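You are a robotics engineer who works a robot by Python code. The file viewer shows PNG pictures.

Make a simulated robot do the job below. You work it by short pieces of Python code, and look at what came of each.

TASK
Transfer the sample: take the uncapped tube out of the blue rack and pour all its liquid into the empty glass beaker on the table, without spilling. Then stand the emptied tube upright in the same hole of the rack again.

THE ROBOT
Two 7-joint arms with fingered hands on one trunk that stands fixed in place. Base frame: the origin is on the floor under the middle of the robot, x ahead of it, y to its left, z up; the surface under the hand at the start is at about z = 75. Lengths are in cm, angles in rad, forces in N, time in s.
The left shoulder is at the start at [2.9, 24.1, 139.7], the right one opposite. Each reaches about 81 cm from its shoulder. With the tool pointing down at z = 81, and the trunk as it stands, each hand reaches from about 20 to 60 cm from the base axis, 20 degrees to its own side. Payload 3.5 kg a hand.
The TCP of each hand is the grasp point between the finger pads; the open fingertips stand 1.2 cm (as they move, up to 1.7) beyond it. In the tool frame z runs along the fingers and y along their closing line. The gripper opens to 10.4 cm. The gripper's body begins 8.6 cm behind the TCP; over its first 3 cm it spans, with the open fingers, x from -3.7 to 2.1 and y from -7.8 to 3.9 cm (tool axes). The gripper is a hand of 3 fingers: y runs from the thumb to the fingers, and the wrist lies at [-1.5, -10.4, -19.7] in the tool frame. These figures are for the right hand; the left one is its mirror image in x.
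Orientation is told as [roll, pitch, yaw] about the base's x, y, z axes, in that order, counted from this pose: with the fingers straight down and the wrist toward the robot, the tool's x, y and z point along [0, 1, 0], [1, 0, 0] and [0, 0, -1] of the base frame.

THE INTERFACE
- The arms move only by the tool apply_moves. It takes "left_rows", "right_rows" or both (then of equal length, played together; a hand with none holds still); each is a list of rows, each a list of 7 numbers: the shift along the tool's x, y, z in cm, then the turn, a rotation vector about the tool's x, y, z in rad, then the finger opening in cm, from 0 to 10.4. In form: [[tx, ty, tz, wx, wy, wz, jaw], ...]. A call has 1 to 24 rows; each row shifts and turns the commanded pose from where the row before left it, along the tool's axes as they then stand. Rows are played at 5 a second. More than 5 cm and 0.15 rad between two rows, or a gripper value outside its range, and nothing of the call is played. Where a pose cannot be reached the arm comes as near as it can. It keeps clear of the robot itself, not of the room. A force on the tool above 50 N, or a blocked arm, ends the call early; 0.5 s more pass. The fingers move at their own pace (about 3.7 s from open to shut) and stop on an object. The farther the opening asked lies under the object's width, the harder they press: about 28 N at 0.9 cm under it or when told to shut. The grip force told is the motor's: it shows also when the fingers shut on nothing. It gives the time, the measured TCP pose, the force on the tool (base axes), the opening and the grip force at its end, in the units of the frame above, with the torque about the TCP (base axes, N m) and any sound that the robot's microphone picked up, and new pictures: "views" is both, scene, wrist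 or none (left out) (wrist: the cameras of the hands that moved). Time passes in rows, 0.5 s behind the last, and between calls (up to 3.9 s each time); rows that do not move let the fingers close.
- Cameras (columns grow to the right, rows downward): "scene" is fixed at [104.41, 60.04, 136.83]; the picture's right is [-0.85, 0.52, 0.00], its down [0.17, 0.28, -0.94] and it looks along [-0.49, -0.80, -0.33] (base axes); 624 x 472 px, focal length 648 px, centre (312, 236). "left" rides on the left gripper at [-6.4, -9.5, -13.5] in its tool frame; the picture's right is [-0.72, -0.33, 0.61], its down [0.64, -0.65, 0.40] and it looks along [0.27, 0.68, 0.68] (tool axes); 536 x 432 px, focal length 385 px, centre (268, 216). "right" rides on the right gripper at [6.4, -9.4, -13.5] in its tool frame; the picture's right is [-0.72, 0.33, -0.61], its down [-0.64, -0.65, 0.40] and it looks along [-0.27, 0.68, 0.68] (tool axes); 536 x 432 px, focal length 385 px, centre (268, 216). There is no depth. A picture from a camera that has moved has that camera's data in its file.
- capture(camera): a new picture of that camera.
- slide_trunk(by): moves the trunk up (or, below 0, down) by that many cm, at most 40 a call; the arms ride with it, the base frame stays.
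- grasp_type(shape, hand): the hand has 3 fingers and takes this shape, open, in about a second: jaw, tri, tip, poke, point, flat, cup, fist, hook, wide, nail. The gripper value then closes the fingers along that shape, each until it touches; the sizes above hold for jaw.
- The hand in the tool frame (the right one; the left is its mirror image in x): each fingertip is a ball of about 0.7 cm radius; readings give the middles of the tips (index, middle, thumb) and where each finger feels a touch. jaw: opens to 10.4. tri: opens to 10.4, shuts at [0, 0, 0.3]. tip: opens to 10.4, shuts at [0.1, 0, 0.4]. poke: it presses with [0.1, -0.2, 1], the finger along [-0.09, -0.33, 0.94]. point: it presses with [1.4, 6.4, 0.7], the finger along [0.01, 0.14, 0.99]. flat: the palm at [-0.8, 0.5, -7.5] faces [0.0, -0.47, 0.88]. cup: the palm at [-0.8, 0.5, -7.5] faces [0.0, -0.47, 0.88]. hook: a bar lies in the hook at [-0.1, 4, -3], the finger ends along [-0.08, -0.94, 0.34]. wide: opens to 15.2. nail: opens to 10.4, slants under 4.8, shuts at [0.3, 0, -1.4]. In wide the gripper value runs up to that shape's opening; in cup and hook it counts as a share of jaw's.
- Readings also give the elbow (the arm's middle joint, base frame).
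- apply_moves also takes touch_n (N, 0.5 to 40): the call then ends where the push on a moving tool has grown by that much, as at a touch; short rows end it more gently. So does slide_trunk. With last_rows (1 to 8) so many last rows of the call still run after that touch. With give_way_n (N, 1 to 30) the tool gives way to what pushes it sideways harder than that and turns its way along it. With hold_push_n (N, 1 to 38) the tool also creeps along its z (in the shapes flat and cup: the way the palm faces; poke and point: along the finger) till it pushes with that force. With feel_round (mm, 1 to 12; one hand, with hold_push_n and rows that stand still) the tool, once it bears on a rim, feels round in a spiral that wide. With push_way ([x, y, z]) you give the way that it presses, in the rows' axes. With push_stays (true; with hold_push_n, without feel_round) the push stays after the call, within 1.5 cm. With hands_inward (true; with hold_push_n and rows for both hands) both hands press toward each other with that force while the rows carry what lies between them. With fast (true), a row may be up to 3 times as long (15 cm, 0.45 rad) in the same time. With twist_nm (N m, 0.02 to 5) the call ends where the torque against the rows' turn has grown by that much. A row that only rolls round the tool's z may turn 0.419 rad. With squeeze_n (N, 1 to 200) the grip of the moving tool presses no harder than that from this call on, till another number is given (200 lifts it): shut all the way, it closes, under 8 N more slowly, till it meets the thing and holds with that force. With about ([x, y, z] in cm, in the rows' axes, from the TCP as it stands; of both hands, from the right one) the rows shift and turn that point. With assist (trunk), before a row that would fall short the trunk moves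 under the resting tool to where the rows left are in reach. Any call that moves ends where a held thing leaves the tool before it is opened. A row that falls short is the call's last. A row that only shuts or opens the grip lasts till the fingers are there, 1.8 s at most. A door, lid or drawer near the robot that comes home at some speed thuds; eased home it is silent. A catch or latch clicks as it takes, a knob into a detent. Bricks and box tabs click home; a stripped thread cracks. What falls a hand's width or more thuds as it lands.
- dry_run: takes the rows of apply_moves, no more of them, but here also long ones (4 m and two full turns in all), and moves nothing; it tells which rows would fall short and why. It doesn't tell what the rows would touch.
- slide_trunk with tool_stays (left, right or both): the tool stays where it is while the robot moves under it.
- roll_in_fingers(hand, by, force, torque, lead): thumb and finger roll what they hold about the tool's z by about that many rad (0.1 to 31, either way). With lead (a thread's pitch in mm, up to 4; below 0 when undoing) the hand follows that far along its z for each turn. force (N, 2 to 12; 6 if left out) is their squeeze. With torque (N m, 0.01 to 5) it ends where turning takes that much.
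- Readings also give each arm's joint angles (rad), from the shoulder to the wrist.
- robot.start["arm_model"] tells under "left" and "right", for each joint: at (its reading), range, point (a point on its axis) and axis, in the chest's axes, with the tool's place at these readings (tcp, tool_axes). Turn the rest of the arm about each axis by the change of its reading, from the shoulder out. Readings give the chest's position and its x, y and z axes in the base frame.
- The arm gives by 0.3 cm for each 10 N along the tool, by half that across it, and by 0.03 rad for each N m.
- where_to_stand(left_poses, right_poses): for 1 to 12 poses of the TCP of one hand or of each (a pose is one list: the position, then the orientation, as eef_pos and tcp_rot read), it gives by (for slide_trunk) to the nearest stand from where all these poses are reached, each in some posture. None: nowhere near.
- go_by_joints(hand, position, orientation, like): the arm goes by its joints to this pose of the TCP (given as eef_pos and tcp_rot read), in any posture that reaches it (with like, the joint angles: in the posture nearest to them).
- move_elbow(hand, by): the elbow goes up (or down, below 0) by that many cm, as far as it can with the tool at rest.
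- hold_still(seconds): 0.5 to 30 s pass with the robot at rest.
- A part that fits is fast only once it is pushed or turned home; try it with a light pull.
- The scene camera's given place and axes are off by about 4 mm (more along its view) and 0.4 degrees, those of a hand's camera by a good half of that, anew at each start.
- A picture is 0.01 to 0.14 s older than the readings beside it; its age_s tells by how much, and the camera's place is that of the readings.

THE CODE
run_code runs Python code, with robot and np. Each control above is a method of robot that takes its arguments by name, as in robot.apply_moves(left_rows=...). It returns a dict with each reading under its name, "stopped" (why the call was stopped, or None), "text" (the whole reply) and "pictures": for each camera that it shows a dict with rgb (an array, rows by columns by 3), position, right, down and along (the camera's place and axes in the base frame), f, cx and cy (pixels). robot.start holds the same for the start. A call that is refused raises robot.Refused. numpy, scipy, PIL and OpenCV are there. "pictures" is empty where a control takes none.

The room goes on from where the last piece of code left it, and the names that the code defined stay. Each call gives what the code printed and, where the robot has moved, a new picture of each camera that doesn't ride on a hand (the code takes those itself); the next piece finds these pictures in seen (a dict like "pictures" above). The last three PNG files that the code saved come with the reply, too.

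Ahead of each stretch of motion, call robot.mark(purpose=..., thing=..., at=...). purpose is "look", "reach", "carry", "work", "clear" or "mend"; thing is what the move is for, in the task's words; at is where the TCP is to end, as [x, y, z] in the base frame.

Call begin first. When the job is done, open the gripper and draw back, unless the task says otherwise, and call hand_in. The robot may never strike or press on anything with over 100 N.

Request:
begin()

```text
The code runs in /workdir/runs/start0.
clock: 0.0
left_eef_pos: [40.87, -2.88, 114.97]
left_tcp_rot: [0.001, 0.0, 0.001]
left_contact_force: [0.3, 0.3, -0.3]
left_ft_torque: [-0.01, 0.03, 0.01]
left_width: 10.36
left_grasp_force: 0.0
left_shape: jaw
left_fingertips: [[-0.56, 5.82, 0.34], [1.14, 5.91, 0.47], [0.05, -5.89, 0.23]]
left_joint angles: [0.642, -0.127, -0.859, 1.93, -0.115, -2.005, 0.813]
left_elbow: [21.5, 17.81, 116.25]
right_eef_pos: [29.15, -40.18, 115.56]
right_tcp_rot: [0.0, -0.001, 0.002]
right_contact_force: [-0.5, -0.1, 0.4]
right_ft_torque: [0.01, -0.01, -0.03]
right_width: 10.37
right_grasp_force: 0.2
right_shape: jaw
right_fingertips: [[0.67, 5.76, 0.3], [-1.17, 5.95, 0.33], [-0.02, -5.87, 0.16]]
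right_joint angles: [-0.744, 0.946, 0.855, 2.492, 1.033, -1.306, 0.403]
right_elbow: [-6.97, -50.13, 127.24]
trunk travel left (down, up): [-49.2, 26.2]
chest position: [0.79, 0.13, 139.77]
chest axes: [[0.9997, 0.0, -0.025], [0.0, 1.0, 0.0], [0.025, 0.0, 0.9997]]
at 0 s; pictures: scene
```

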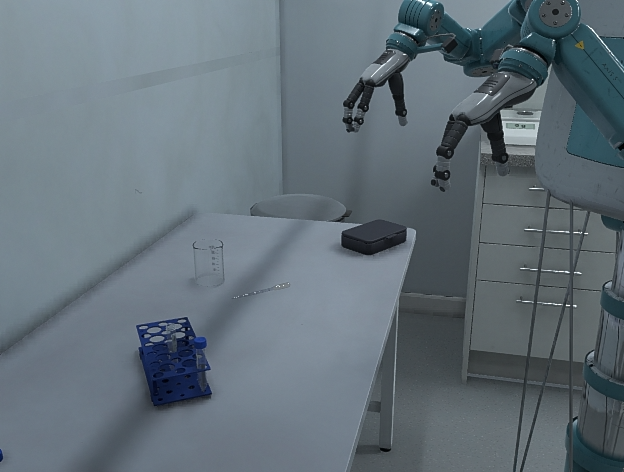

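```python
from PIL import Image
import json
print(robot.start.keys())
print(robot.start['arm_model'])
P={}
for c in ['scene','left','right']:
    r=robot.capture(camera=c)
    P[c]=r['pictures'][c]
    print(c,{k:v for k,v in P[c].items() if k!='rgb'})
Image.fromarray(P['left']['rgb']).resize((1072,864),Image.LANCZOS).save('l.png')
Image.fromarray(P['right']['rgb']).resize((1072,864),Image.LANCZOS).save('r.png')
Image.fromarray(P['scene']['rgb']).crop((110,220,310,420)).resize((1200,1200),Image.BICUBIC).save('s.png')
```

```text
dict_keys(['stopped', 'text', 'clock', 'left_eef_pos', 'left_tcp_rot', 'left_contact_force', 'left_ft_torque', 'left_width', 'left_grasp_force', 'left_shape', 'left_fingertips', 'left_joint angles', 'left_elbow', 'right_eef_pos', 'right_tcp_rot', 'right_contact_force', 'right_ft_torque', 'right_width', 'right_grasp_force', 'right_shape', 'right_fingertips', 'right_joint angles', 'right_elbow', 'trunk travel left (down, up)', 'chest position', 'chest axes', 'pictures', 'arm_model'])
{'left': {'at': [0.64315, -0.12741, -0.85957, 1.92981, -0.11467, -2.00608, 0.81315], 'range': [[-1.15192, 2.96706], [-0.40143, 2.56563], [-2.56563, 2.56563], [0.03491, 2.51327], [-2.86234, 2.86234], [-2.00713, 2.00713], [-3.00197, 3.00197]], 'point': [[2.0, 17.35, 0.0], [2.0, 24.05, 0.0], [7.38, 22.9, -7.18], [21.28, 18.06, -22.59], [25.36, 11.09, -17.86], [29.64, -1.38, -4.28], [33.06, -1.38, -8.59]], 'axis': [[0.0, -1.0, 0.0], [0.8002, 0.0, 0.5997], [-0.5949, 0.1271, 0.7937], [-0.6559, -0.6475, -0.3879], [-0.2261, 0.6588, -0.7175], [-0.5691, -0.6871, -0.4516], [-0.6215, -0.0001, 0.7834]], 'slides': [False, False, False, False, False, False, False], 'tcp': [40.57, -2.89, -23.74], 'tool_axes': [[0.0001, 1.0, 0.0002], [0.9997, -0.0001, 0.0249], [0.0249, 0.0002, -0.9997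]]}, 'right': {'at': [-0.74368, 0.94684, 0.85573, 2.49216, 1.03271, -1.30603, 0.40282], 'range': [[-1.15192, 2.96706], [-0.40143, 2.56563], [-2.56563, 2.56563], [0.03491, 2.51327], [-2.86234, 2.86234], [-2.00713, 2.00713], [-3.00197, 3.00197]], 'point': [[2.0, -17.35, 0.0], [2.0, -24.05, 0.0], [-1.58, -31.4, -3.89], [-7.35, -49.8, -12.95], [1.66, -48.83, -10.59], [17.89, -41.65, -4.02], [21.31, -41.65, -8.33]], 'axis': [[0.0, -1.0, 0.0], [-0.736, 0.0, 0.677], [-0.3955, -0.8116, -0.43], [-0.1955, -0.3831, 0.9028], [0.8577, 0.3796, 0.3468], [0.3082, -0.9194, 0.2443], [0.6217, 0.0002, -0.7833]], 'slides': [False, False, False, False, False, False, False], 'tcp': [28.83, -40.14, -23.48], 'tool_axes': [[-0.0012, 1.0, -0.0007], [0.9997, 0.0013, 0.0251], [0.0251, -0.0007, -0.9997]]}}
scene {'position': array([104.41,  60.04, 136.83]), 'right': array([-0.8537,  0.5208,  0.    ]), 'down': array([ 0.1735,  0.2844, -0.9429]), 'along': array([-0.4911, -0.8049, -0.3331]), 'f': 648.4, 'cx': 312.0, 'cy': 236.0, 'age_s': 0.101}
left {'position': array([ 31.33,  -9.34, 128.28]), 'right': array([-0.3262, -0.7194, -0.6132]), 'down': array([-0.6526,  0.6407, -0.4045]), 'along': array([ 0.6838,  0.2682, -0.6785]), 'f': 385.2, 'cx': 268.0, 'cy': 216.0, 'age_s': 0.117}
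right {'position': array([ 19.65, -33.81, 129.05]), 'right': array([ 0.3279, -0.7186,  0.6132]), 'down': array([-0.6522, -0.6418, -0.4033]), 'along': array([ 0.6835, -0.2678, -0.6791]), 'f': 385.2, 'cx': 268.0, 'cy': 216.0, 'age_s': 0.118}
at 0 s; pictures: l.png, r.png, s.png
```

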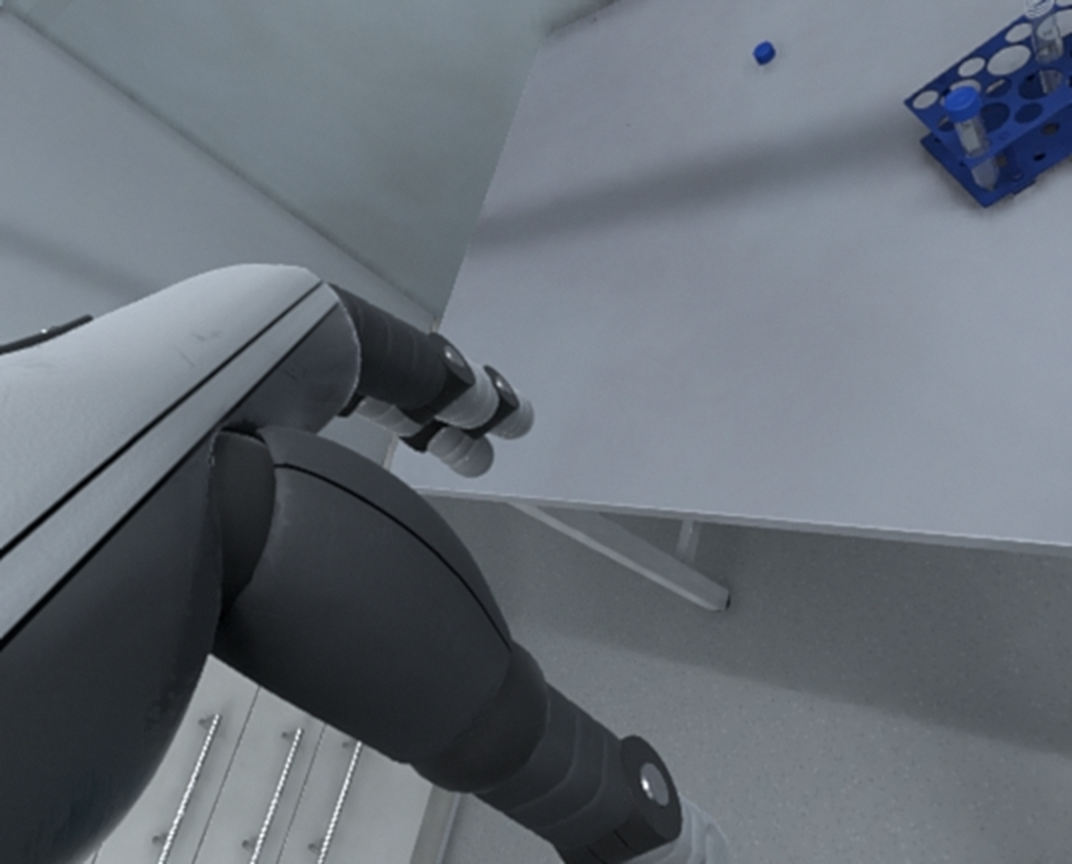

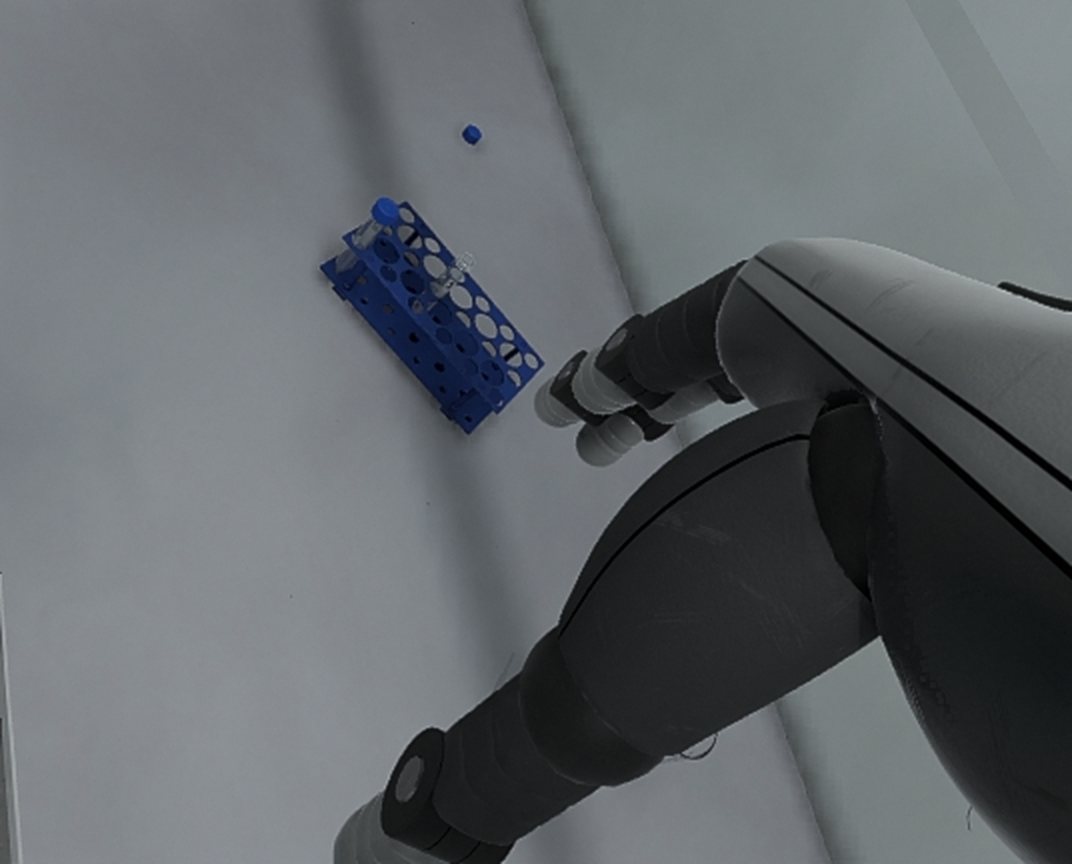

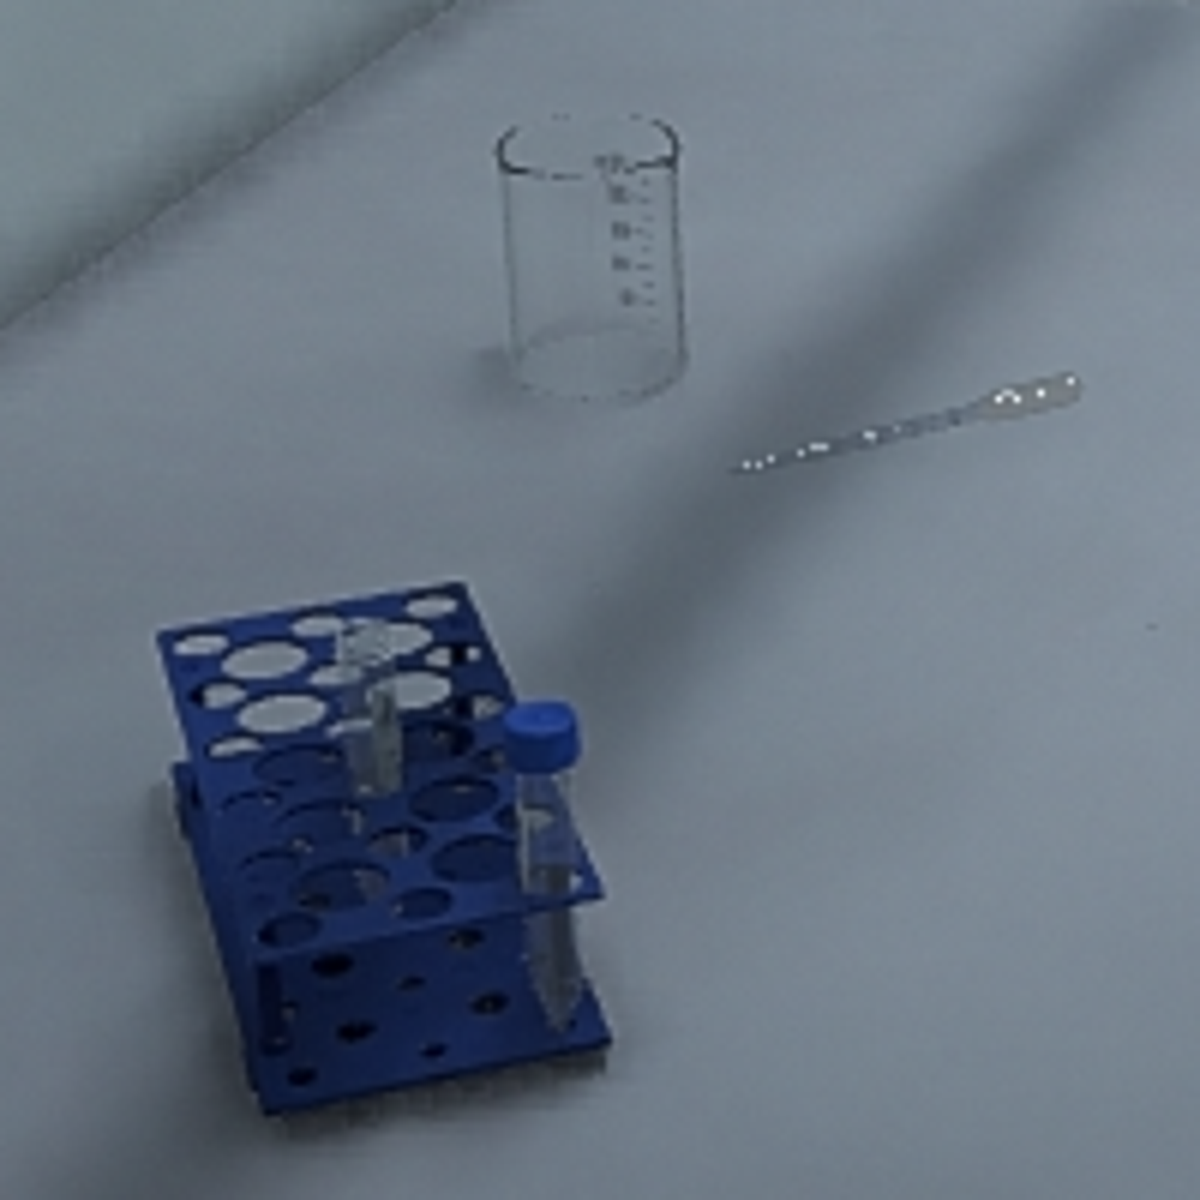

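```python
from PIL import ImageDraw
def avgcap(c,n=6):
    ims=[];p=None
    for i in range(n):
        p=robot.capture(camera=c)['pictures'][c]; ims.append(p['rgb'].astype(float))
    p=dict(p); p['rgb']=np.mean(ims,0); return p
def crop(p,box,fn,s=None,gain=1.0,pts=None,gamma=1.0,grid=10):
    x0,y0,x1,y1=box
    if s is None: s=int(1200/max(x1-x0,y1-y0))
    a=np.clip(255*(np.clip(p['rgb']*gain/255.,0,1))**gamma,0,255).astype(np.uint8)
    im=Image.fromarray(a).crop(box).resize(((x1-x0)*s,(y1-y0)*s),Image.BICUBIC)
    d=ImageDraw.Draw(im)
    for x in range((x0//grid+1)*grid,x1,grid):
        d.line([((x-x0)*s,0),((x-x0)*s,8)],fill=(255,255,0)); d.text(((x-x0)*s+2,8),str(x),fill=(255,255,0))
    for y in range((y0//grid+1)*grid,y1,grid):
        d.line([(0,(y-y0)*s),(8,(y-y0)*s)],fill=(255,255,0)); d.text((10,(y-y0)*s-5),str(y),fill=(255,255,0))
    if pts is not None:
        for q in pts:
            u,v=(q[0]-x0)*s,(q[1]-y0)*s
            d.ellipse([u-1.5,v-1.5,u+1.5,v+1.5],fill=(255,0,0))
    im.save(fn); return s
def ray(p,u,v):
    d=p['along']+p['right']*(u-p['cx'])/p['f']+p['down']*(v-p['cy'])/p['f']
    return np.array(p['position'],float),d/np.linalg.norm(d)
def onz(p,u,v,z):
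    o,d=ray(p,u,v); return o+d*(z-o[2])/d[2]
def proj(p,X):
    X=np.asarray(X,float)-p['position']
    return np.stack([p['cx']+p['f']*(X@p['right'])/(X@p['along']),p['cy']+p['f']*(X@p['down'])/(X@p['along'])],-1)
def tri(obs):
    A=np.zeros((3,3));b=np.zeros(3)
    for p,u,v in obs:
        o,d=ray(p,u,v);M=np.eye(3)-np.outer(d,d);A+=M;b+=M@o
    X=np.linalg.solve(A,b)
    return X,[np.round(proj(p,X)-[u,v],1) for p,u,v in obs]
for c in P: P[c]=avgcap(c)
P0=dict(P)
print(crop(P['scene'],(125,310,225,410),'s.png',gain=1.6,gamma=.8))
print(crop(P['left'],(436,0,536,110),'l.png',gain=1.5,gamma=.8))
print(crop(P['right'],(155,95,275,220),'r.png',gain=1.7,gamma=.8))
```

```text
12
10
9
at 0 s; pictures: s.png, l.png, r.png
```

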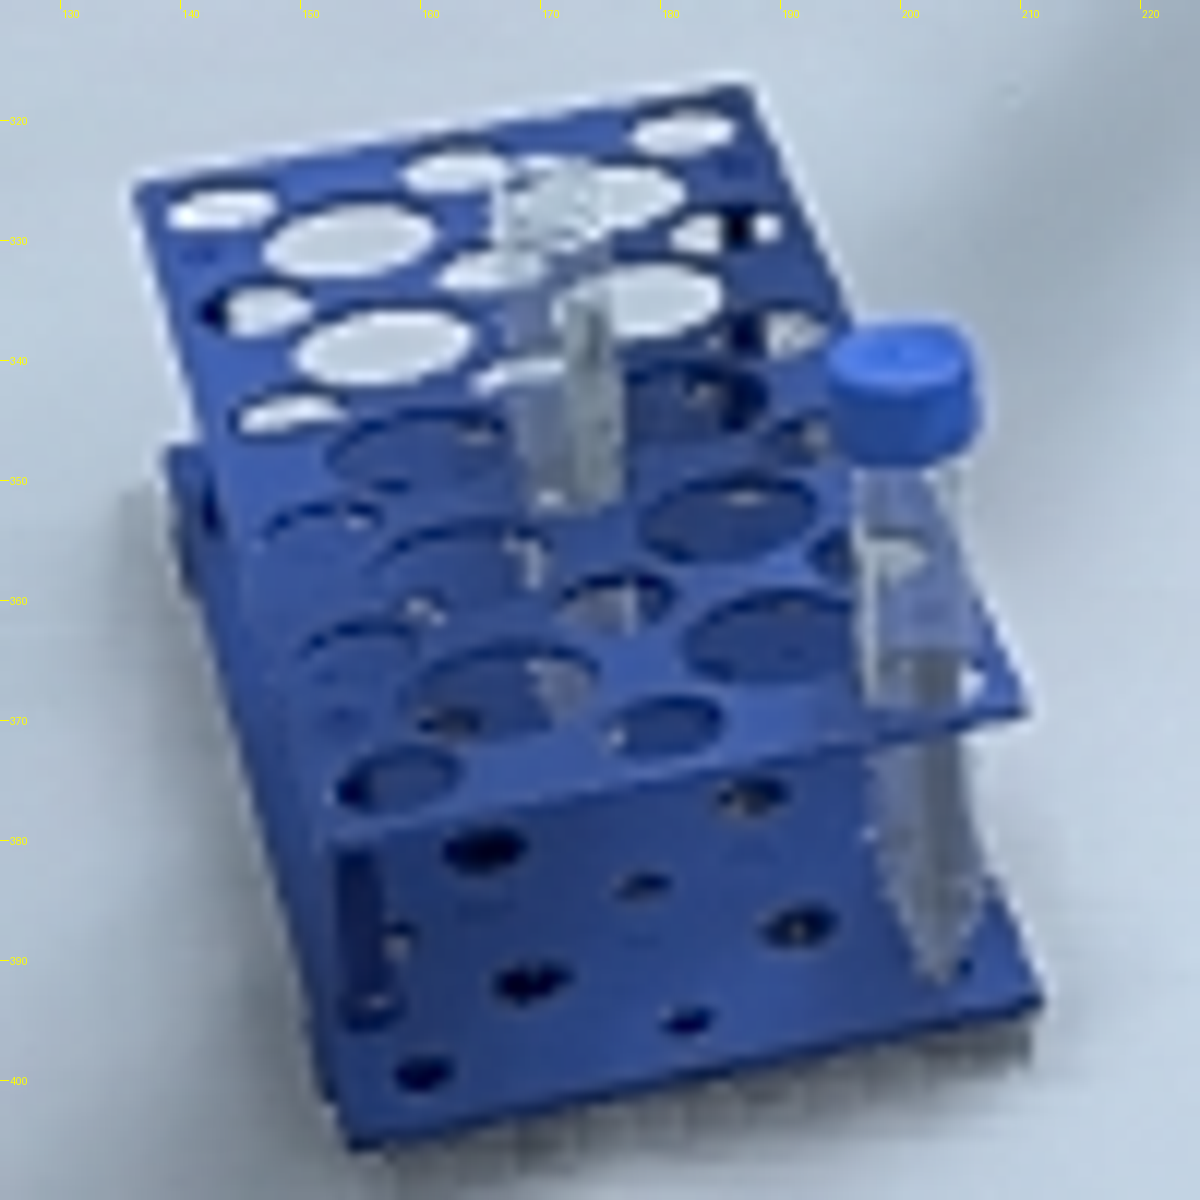

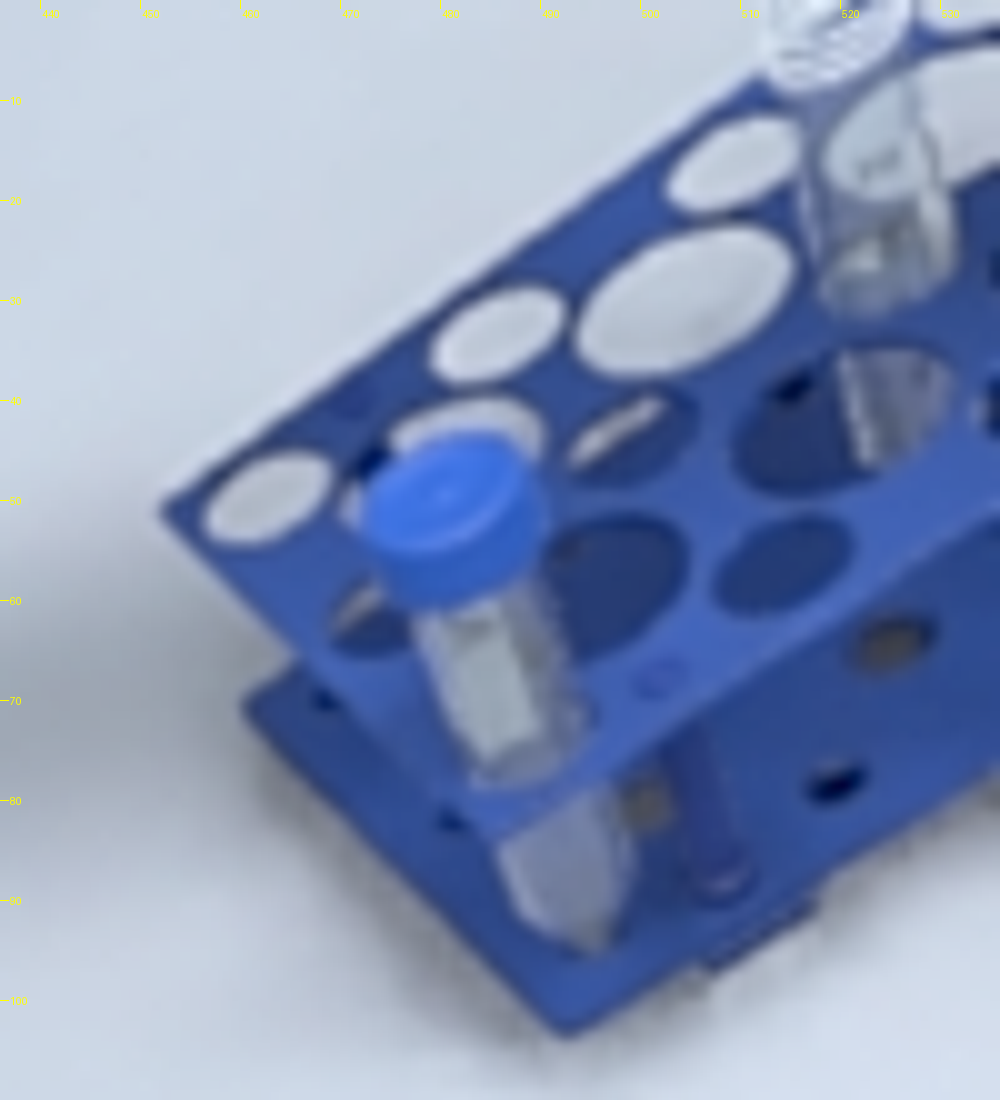

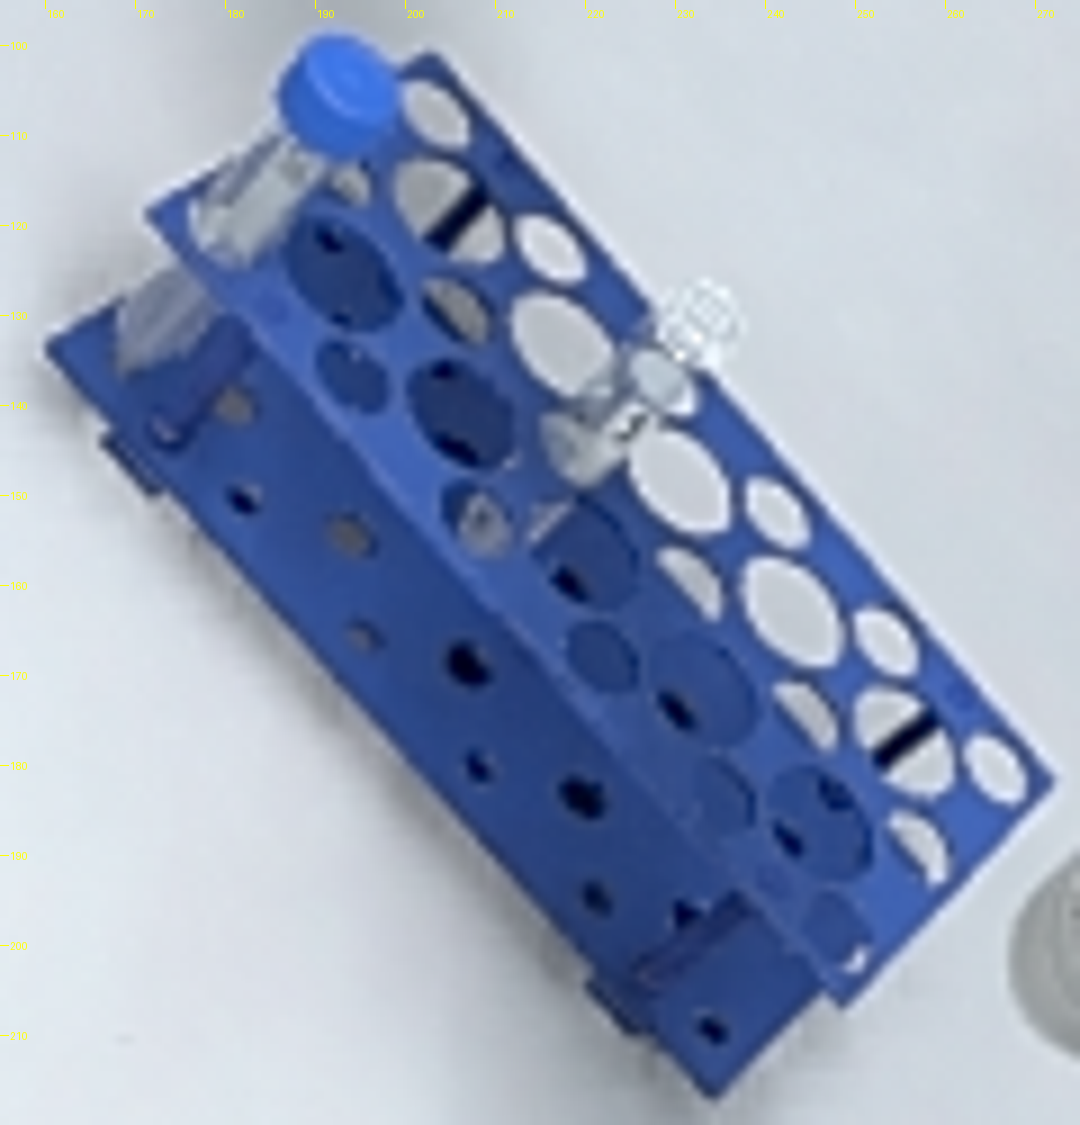

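```python
np.set_printoptions(precision=2,suppress=True,linewidth=160)
S,L,R_=P['scene'],P['left'],P['right']
for n,o in dict(
 FL=[(S,136.1,325.6),(R_,272.4,181.6)],
 FR=[(S,187.5,316.9),(R_,248.6,207)],
 NR=[(S,211,369.3),(R_,170.9,118.6),(L,485,84.5)],
 NL=[(S,152.3,379.3),(R_,203,100.6),(L,451.8,51.2)],
 bNR=[(S,125+1045/12,310+997/12),(R_,155+45/9,95+347/9),(L,436+56.7,103.3)],
 top=[(S,170.7,325),(R_,233.4,129.4)],
 hole=[(S,172.3,351.0),(R_,218.9,144.8),(L,524.5,27.2)],
 cap=[(S,125+900/12,310+352/12),(R_,155+350/9,95+80/9),(L,436+44.3,49.2)],
 captip=[(S,125+940/12,310+975/12),(R_,155+122/9,95+368/9),(L,436+59.5,94.8)],
).items(): print(n,*tri(o))
for z in (75,): 
    print('beaker bottom',onz(S,110+598/6,220+360/6,z), onz(S,110+510/6,220+362/6,z), onz(S,110+688/6,220+358/6,z))
    print('pip',onz(S,110+730/6,220+470/6,z),onz(S,110+1080/6,220+385/6,z))
    print('cap',onz(L,382,26,z+.5),onz(R_,236,67,z+.5))
    print('case',onz(S,342,245,z),onz(S,368,255,z),onz(S,406,241,z))
    print('table',onz(S,417,229,z),onz(S,348,470,z),onz(S,197,211,z),onz(S,0,357,z))
print(crop(S,(180,230,240,295),'s.png',gain=1.6,gamma=1.2))
print(crop(R_,(300,330,400,420),'r.png',gain=1.6,gamma=1.2))
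```

```text
FL [ 75.93 -50.23  80.74] [array([-0.9, -1. ]), array([-1.2,  0.4])]
FR [ 66.41 -48.57  80.75] [array([-0.9, -0.9]), array([-1.2,  0.3])]
NR [ 70.13 -28.57  80.62] [array([-1.4, -0.7]), array([-1.6, -0.4]), array([ 1.1, -0.2])]
NL [ 79.41 -30.26  80.8 ] [array([-1. , -0.6]), array([-1.5, -0.1]), array([ 0.7, -0.8])]
bNR [ 70.16 -28.67  76.04] [array([-1.5, -0.8]), array([-1.4, -0.3]), array([0.9, 0.2])]
top [ 73.32 -37.65  85.67] [array([-0.9, -0.9]), array([-1.2,  0.4])]
hole [ 73.46 -37.63  80.63] [array([-1.2, -0.6]), array([-1.6, -0.3]), array([ 1.2, -0.7])]
cap [ 71.09 -29.97  85.74] [array([-0.9, -0.4]), array([-1.4, -0.3]), array([ 0.9, -0.6])]
captip [ 71.16 -29.97  75.98] [array([-1.3, -0.6]), array([-1.6, -0.3]), array([ 1. , -0.4])]
beaker bottom [ 50.75 -75.08  75.  ] [ 53.84 -76.73  75.  ] [ 47.6  -73.39  75.  ]
pip [ 50.62 -62.83  75.  ] [ 35.51 -62.88  75.  ]
cap [103.98 -30.18  75.5 ] [104.4  -30.06  75.5 ]
case [ 10.07 -78.71  75.  ] [  8.47 -68.78  75.  ] [ -7.04 -72.06  75.  ]
table [-16.45 -78.51  75.  ] [60.71 -1.79 75.  ] [  32.24 -129.2    75.  ] [ 98.59 -61.71  75.  ]
18
12
at 0 s; pictures: s.png, r.png
```

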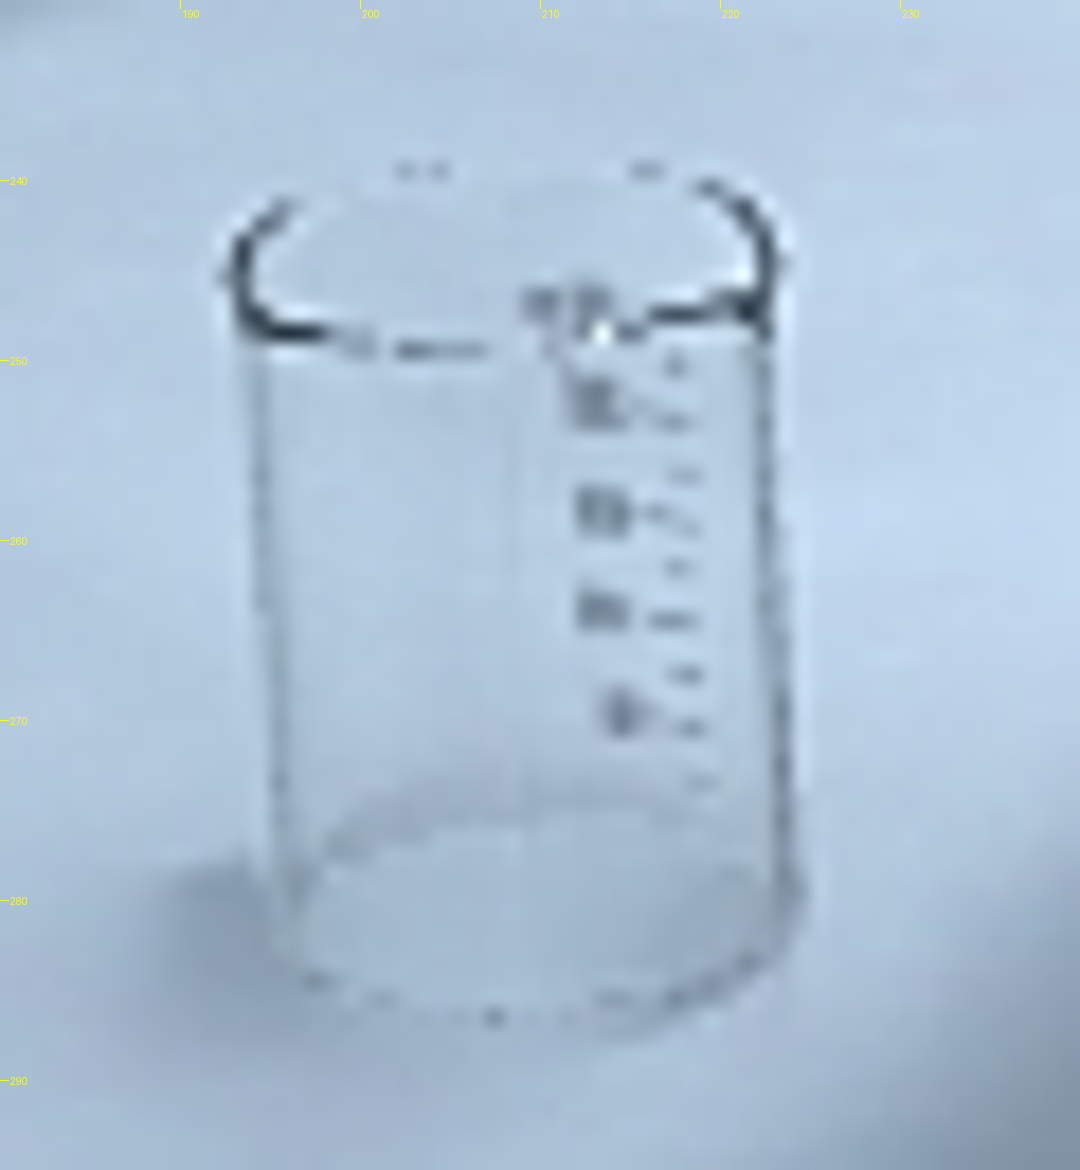

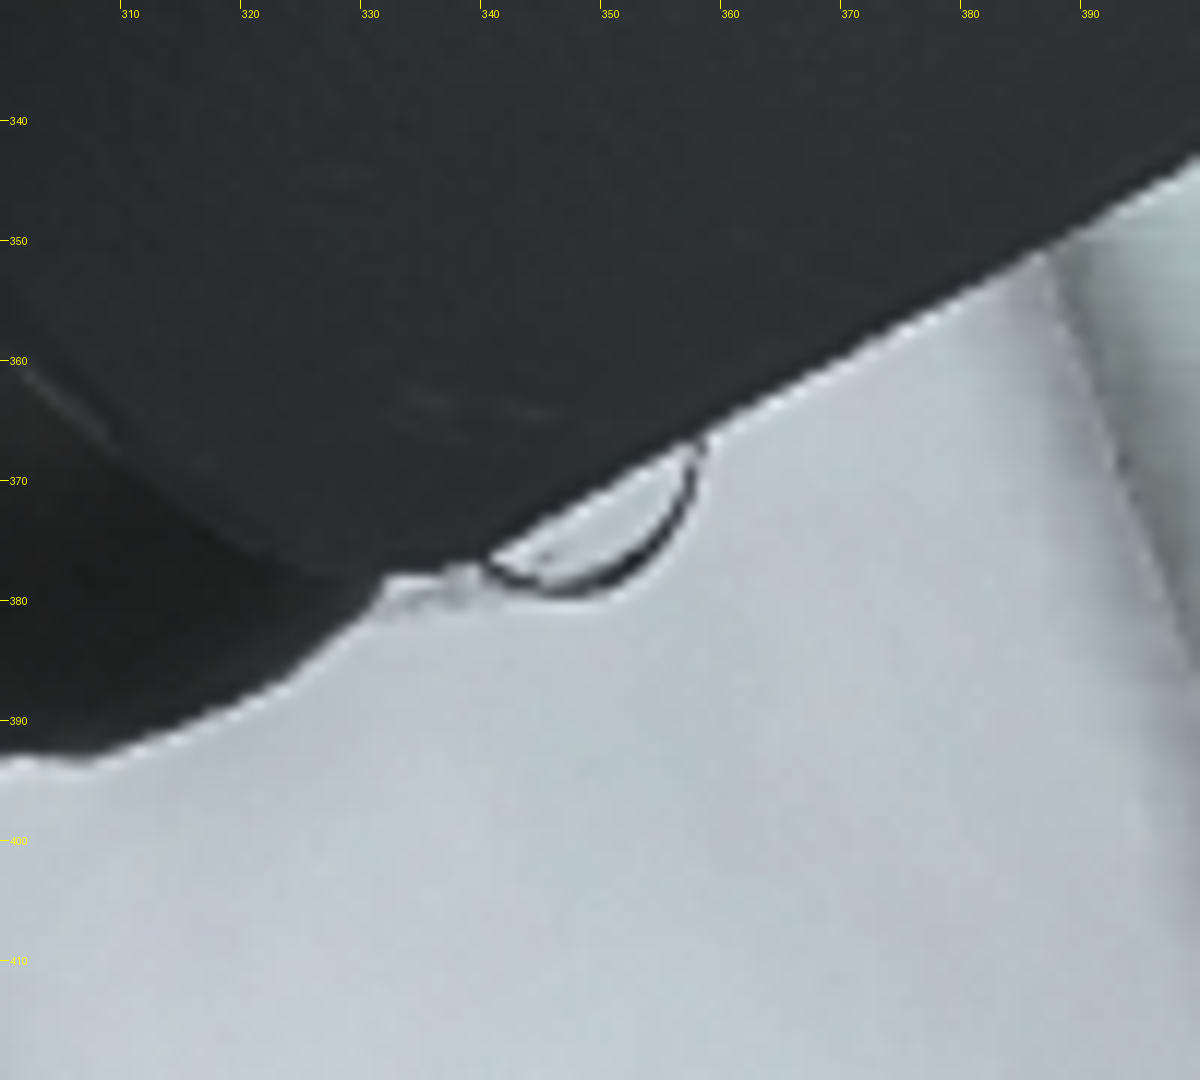

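```python
from scipy.spatial.transform import Rotation as Rot, Slerp
from scipy.optimize import least_squares
R0=np.array([[0,1,0],[1,0,0],[0,0,-1.]]).T
def rpy2R(r): return Rot.from_euler('xyz',r).as_matrix()@R0
def R2rpy(R): return Rot.from_matrix(R@R0.T).as_euler('xyz')
D=np.radians
def rv(a,ang): a=np.asarray(a,float); return Rot.from_rotvec(a/np.linalg.norm(a)*ang).as_matrix()
def sideR(az,pitch):
    az,pitch=D(az),D(pitch)
    z=np.array([np.cos(az)*np.cos(pitch),np.sin(az)*np.cos(pitch),-np.sin(pitch)])
    y=np.array([np.sin(az),-np.cos(az),0]); x=np.cross(y,z)
    return np.stack([x,y,z],1)
def pose(p,R): return [float(v) for v in list(p)+list(R2rpy(R))]
# beaker fit
rimS=[(180+x/18,230+y/18) for x,y in [(238,265),(262,228),(285,208),(405,170),(440,170),(645,170),(710,188),(745,212),(768,260),(745,300),(680,317),(440,350),(300,333),(255,315)]]
rimR=[(300+x/12,330+y/12) for x,y in [(495,570),(530,587),(575,593),(620,580),(660,550),(685,505),(693,465)]]
botS=[(180+x/18,230+y/18) for x,y in [(318,980),(385,998),(495,1017),(680,998),(745,965),(790,890),(350,845),(295,895)]]
def res(q):
    cx,cy,r,h=q;o=[]
    for p,pts,z,rr in ((S,rimS,h,r),(R_,rimR,h,r),(S,botS,75.1,r-.1)):
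        for u,v in pts:
            th=np.linspace(0,2*np.pi,720); c=proj(p,np.stack([cx+rr*np.cos(th),cy+rr*np.sin(th),z+0*th],1))
            du,dv=((-.9,-.9) if p is S else (-1.2,.4))
            o.append(np.min(np.linalg.norm(c-[u+du,v+dv],axis=1)))
    return o
f=least_squares(res,[50.7,-75,3.5,84.5],diff_step=1e-3);print(f.x,np.round(f.fun,1))
T=np.array([73.4,-37.65,83.3]);B=np.array([50.7,-75,88.])
for az in (-10,5,20,35):
    Rg=sideR(az,12)
    print(az,robot.where_to_stand(right_poses=[pose(T,Rg),pose(T+[0,0,9],Rg)])['text'])
```

```text
[ 51.34 -74.22   3.32  84.73] [0.1 0.2 0.6 0.7 0.4 0.6 0.6 0.5 0.9 1.2 0.3 0.1 0.3 0.5 0.3 0.4 0.7 0.8 0.3 0.2 0.3 0.9 1.6 1.2 0.7 0.6 1.2 2.2 1.4]
-10 by: -40.0
5 by: -40.0
20 by: -40.0
35 by: -40.0
at 0 s; pictures: scene
```

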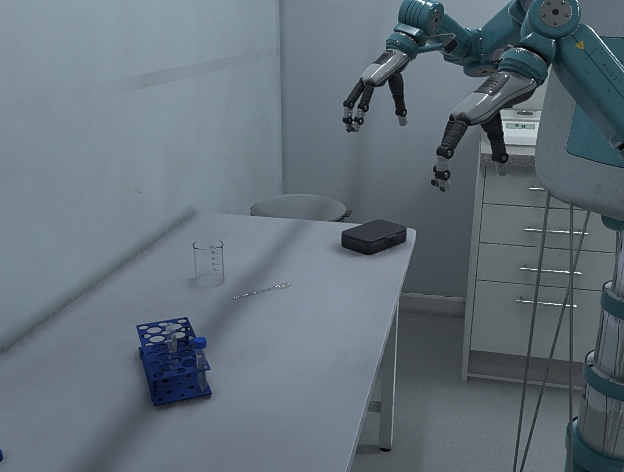

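```python
AM=robot.start['arm_model']['right']
q0=np.array(AM['at']);pts0=np.array(AM['point']);ax0=np.array(AM['axis']);rng=np.array(AM['range'])
def fk(q):
    Rm=np.eye(3);t=np.zeros(3);js=[]
    for i in range(7):
        js.append(Rm@pts0[i]+t)
        Ri=rv(ax0[i],q[i]-q0[i]); t=Rm@(pts0[i]-Ri@pts0[i])+t; Rm=Rm@Ri
    return Rm@np.array(AM['tcp'])+t, Rm@np.array(AM['tool_axes']).T, np.array(js)
Cp=np.array(robot.start['chest position']);CR=np.array(robot.start['chest axes']).T
p,Rm,js=fk(q0);print(Cp+CR@p,CR@Rm,Cp+js@CR.T)
print(np.linalg.norm(pts0[3]-pts0[1]),np.linalg.norm(pts0[5]-pts0[3]))
for e in (0.035,.2,.3,.4,.6,.8,1.0):
    q=q0.copy();q[3]=e;js=fk(q)[2];print(e,np.linalg.norm(js[5]-js[1]))
def ik(p,Rt,qi,Cp,CR=CR,w=0.02):
    def res(q):
        a,b,js=fk(q)
        return np.r_[(Cp+CR@a-p),30*Rot.from_matrix(CR@b@Rt.T).as_rotvec(),w*(q-qi)]
    f=least_squares(res,np.clip(qi,rng[:,0]+.011,rng[:,1]-.011),bounds=(rng[:,0]+.01,rng[:,1]-.01))
    js=Cp+fk(f.x)[2]@CR.T
    return f.x,np.linalg.norm(f.fun[:6]),js
for dz in (-30,-35,-40):
  for az in (5,20,35):
    q,e,js=ik(T,sideR(az,12),np.array([.8,.5,0.3,.8,0,-.3,0]),Cp+[0,0,dz])
    print(dz,az,q,round(e,2),'elbow',js[3],'wrist',js[5])
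for z in (83,88,93,98,103,108,113,118,123):
    print(z,[robot.where_to_stand(right_poses=[pose([x,-37.65,z],sideR(20,12))])['text'] for x in (65,70,73.4,76,79)])
```

```text
[ 29.02 -40.01 115.58] [[-0.  1.  0.]
 [ 1.  0. -0.]
 [-0.  0. -1.]] [[  2.79 -17.22 139.72]
 [  2.79 -23.92 139.72]
 [ -0.89 -31.27 135.92]
 [ -6.88 -49.67 127.01]
 [  2.18 -48.7  129.14]
 [ 18.57 -41.52 135.3 ]
 [ 21.89 -41.52 130.91]]
30.301608868177276 27.98615729249016
0.035 58.095281674220736
0.2 58.28772790605124
0.3 58.2116697865811
0.4 57.99034376166898
0.6 57.1144749641112
0.8 55.66891692305744
1.0 53.66819207882927
-30 5 [ 0.97 -0.24  1.05  0.79  0.37  0.12  0.19] 0.0 elbow [ 27.79 -19.15  93.27] wrist [ 52.95 -28.95  85.92]
-30 20 [ 0.82 -0.07  0.69  0.86  0.43 -0.18  0.48] 0.0 elbow [ 25.94 -23.71  90.18] wrist [ 51.4  -34.54  85.92]
-30 35 [ 0.87  0.09  0.67  0.69  0.98 -0.44 -0.03] 0.0 elbow [ 26.6  -28.54  91.55] wrist [ 51.34 -40.34  85.92]
-35 5 [ 1.1  -0.36  1.27  0.99  0.13 -0.02  0.19] 0.0 elbow [ 28.87 -15.86  91.57] wrist [ 52.95 -28.95  85.92]
-35 20 [ 0.89 -0.17  0.82  1.04  0.18 -0.34  0.56] 0.0 elbow [ 26.93 -20.98  86.64] wrist [ 51.4  -34.54  85.92]
-35 35 [ 0.84  0.08  0.57  0.91  0.69 -0.52  0.38] 0.0 elbow [ 26.27 -27.91  85.98] wrist [ 51.34 -40.34  85.92]
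-40 5 [ 1.1  -0.39  1.12  1.12 -0.78 -0.18  1.15] 0.0 elbow [ 28.84 -14.81  87.2 ] wrist [ 52.95 -28.95  85.92]
-40 20 [ 0.95 -0.21  0.85  1.16  0.02 -0.47  0.66] 0.0 elbow [ 27.88 -19.59  83.3 ] wrist [ 51.4  -34.54  85.92]
-40 35 [ 0.88  0.05  0.59  1.05  0.49 -0.64  0.55] 0.0 elbow [ 27.11 -26.94  81.89] wrist [ 51.34 -40.34  85.92]
83 ['by: -30.0', 'by: -30.0', 'by: -40.0', 'by: -40.0', 'by: -40.0']
88 ['by: -30.0', 'by: -30.0', 'by: -30.0', 'by: -40.0', 'by: -40.0']
93 ['by: -20.0', 'by: -30.0', 'by: -30.0', 'by: -30.0', 'by: -40.0']
98 ['by: -20.0', 'by: -20.0', 'by: -30.0', 'by: -30.0', 'by: -40.0']
103 ['by: -10.0', 'by: -20.0', 'by: -30.0', 'by: -30.0', 'by: -40.0']
108 ['by: -10.0', 'by: -20.0', 'by: -20.0', 'by: -30.0', 'by: -40.0']
113 ['by: -10.0', 'by: -10.0', 'by: -20.0', 'by: -30.0', 'by: -40.0']
118 ['by: 0.0', 'by: -10.0', 'by: -20.0', 'by: -30.0', 'by: -30.0']
123 ['by: 0.0', 'by: -10.0', 'by: -20.0', 'by: -30.0', 'by: -30.0']
at 0 s; pictures: scene
```

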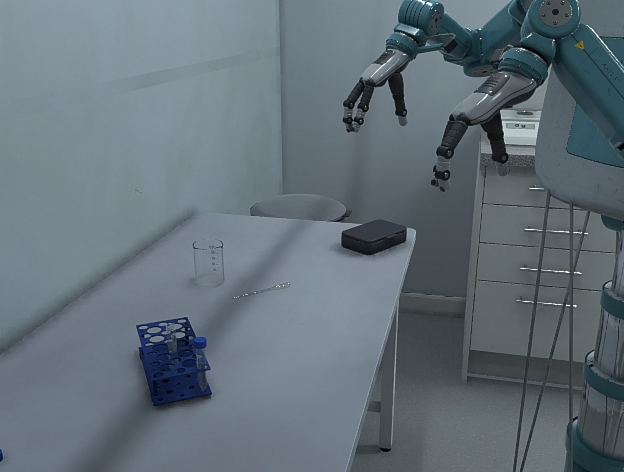

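```python
last=robot.start
def cur(r=None):
    r=r or last
    return np.array(r['right_eef_pos'],float),rpy2R(r['right_tcp_rot'])
def rows_from(p,R,path):
    rows=[]
    for p1,R1,j in path:
        rows.append([float(v) for v in list(R.T@(p1-p))+list(Rot.from_matrix(R.T@R1).as_rotvec())+[j]])
        p,R=p1,R1
    return rows
def ease(n,a=0.25):
    t=(np.arange(n)+.5)/n; v=np.minimum(1,np.minimum(t,1-t)/a); s=np.cumsum(v); return s/s[-1]
def line(p,R,p1,R1,n,j,a=.25):
    w=Rot.from_matrix(R.T@R1).as_rotvec()
    return [(p+(p1-p)*s,R@Rot.from_rotvec(w*s).as_matrix(),j) for s in ease(n,a)]
def mx(rows):
    a=np.array(rows);return np.linalg.norm(a[:,:3],axis=1).max(),np.linalg.norm(a[:,3:6],axis=1).max()
def show(r):
    print('\n'.join(l for l in r['text'].split('\n') if not l.startswith('left')))
Rg=sideR(25,12)
pre=T-9*Rg[:,2]+[0,0,1.5]
p,R=cur()
rows=rows_from(p,R,line(p,R,pre+[0,0,33],Rg,18,5.0))
print(pre,mx(rows))
print(robot.dry_run(right_rows=rows)['text'])
```

```text
[ 65.42 -41.37  86.67] (np.float64(2.6943293033130105), np.float64(0.12634860066825102))
every row is in reach
right fingertips at the last pose, as now bent (base frame): [[68.2, -46.4, 120.1], [68.0, -46.6, 118.5], [63.1, -35.9, 119.6]]
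at 0 s; pictures: scene
```

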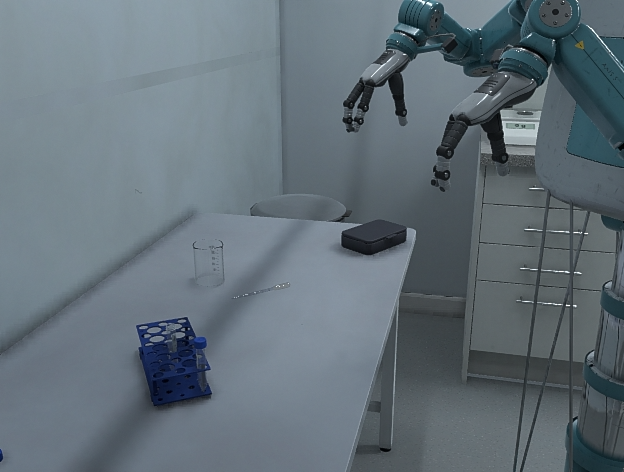

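```python
robot.mark(purpose='reach',thing='uncapped tube',at=[float(v) for v in pre])
last=robot.apply_moves(right_rows=rows);show(last)
P1=avgcap('right',4)
if last['stopped'] is None:
    last=robot.slide_trunk(by=-33);print(last['text'])
P2=avgcap('right',4);L2=avgcap('left',4)
crop(P1,(0,0,536,432),'a.png',gain=1.4,grid=50)
crop(P2,(0,0,536,432),'r.png',gain=1.4,grid=50)
crop(L2,(0,0,536,432),'l.png',gain=1.2,grid=50)
```

```text
clock: 4.1
right_eef_pos: [65.43, -41.36, 119.63]
right_tcp_rot: [1.358, -0.001, -1.132]
right_contact_force: [0.1, -0.9, -0.2]
right_ft_torque: [-0.01, -0.01, -0.01]
right_width: 5.0
right_grasp_force: 0.0
right_shape: jaw
right_fingertips: [[0.61, 3.22, 0.39], [-1.11, 3.2, 0.29], [0.01, -3.29, 0.33]]
right_joint angles: [0.456, 0.255, 0.246, 1.477, 0.248, -0.557, 1.328]
right_elbow: [17.66, -32.49, 114.54]
right joints allow a turn about the tool's z of: [2.269, -1.571]
trunk travel left (down, up): [-49.2, 26.2]
chest position: [0.79, 0.12, 139.73]
chest axes: [[0.9997, 0.0, -0.0251], [0.0, 1.0, 0.0001], [0.0251, -0.0001, 0.9997]]
clock: 8.7
left_eef_pos: [42.27, -2.94, 74.71]
left_tcp_rot: [0.002, 0.201, 0.0]
left_contact_force: [0.0, 0.1, 1.2]
left_ft_torque: [0.0, -0.04, 0.0]
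left_width: 10.36
left_grasp_force: 0.0
left_shape: jaw
left_fingertips: [[-0.56, 5.82, 0.34], [1.14, 5.91, 0.47], [0.05, -5.89, 0.23]]
left_joint angles: [0.56, -0.218, -0.801, 1.974, -0.29, -2.007, 0.667]
left_elbow: [21.76, 15.55, 79.12]
right_eef_pos: [65.44, -41.26, 86.77]
right_tcp_rot: [1.358, -0.001, -1.132]
right_contact_force: [-0.9, -0.6, 0.7]
right_ft_torque: [0.0, -0.01, -0.04]
right_width: 5.0
right_grasp_force: 0.1
right_shape: jaw
right_fingertips: [[0.61, 3.22, 0.39], [-1.11, 3.2, 0.29], [0.01, -3.29, 0.33]]
right_joint angles: [0.494, 0.106, 0.461, 1.857, 0.37, -0.745, 1.112]
right_elbow: [20.79, -28.54, 77.65]
trunk travel left (down, up): [-16.2, 59.2]
chest position: [9.45, 0.05, 106.69]
chest axes: [[0.9644, 0.0, -0.2644], [0.0, 1.0, 0.0], [0.2644, 0.0, 0.9644]]
the left hand was carried 1.5 cm aside
at 9 s; pictures: scene, a.png, r.png, l.png
```

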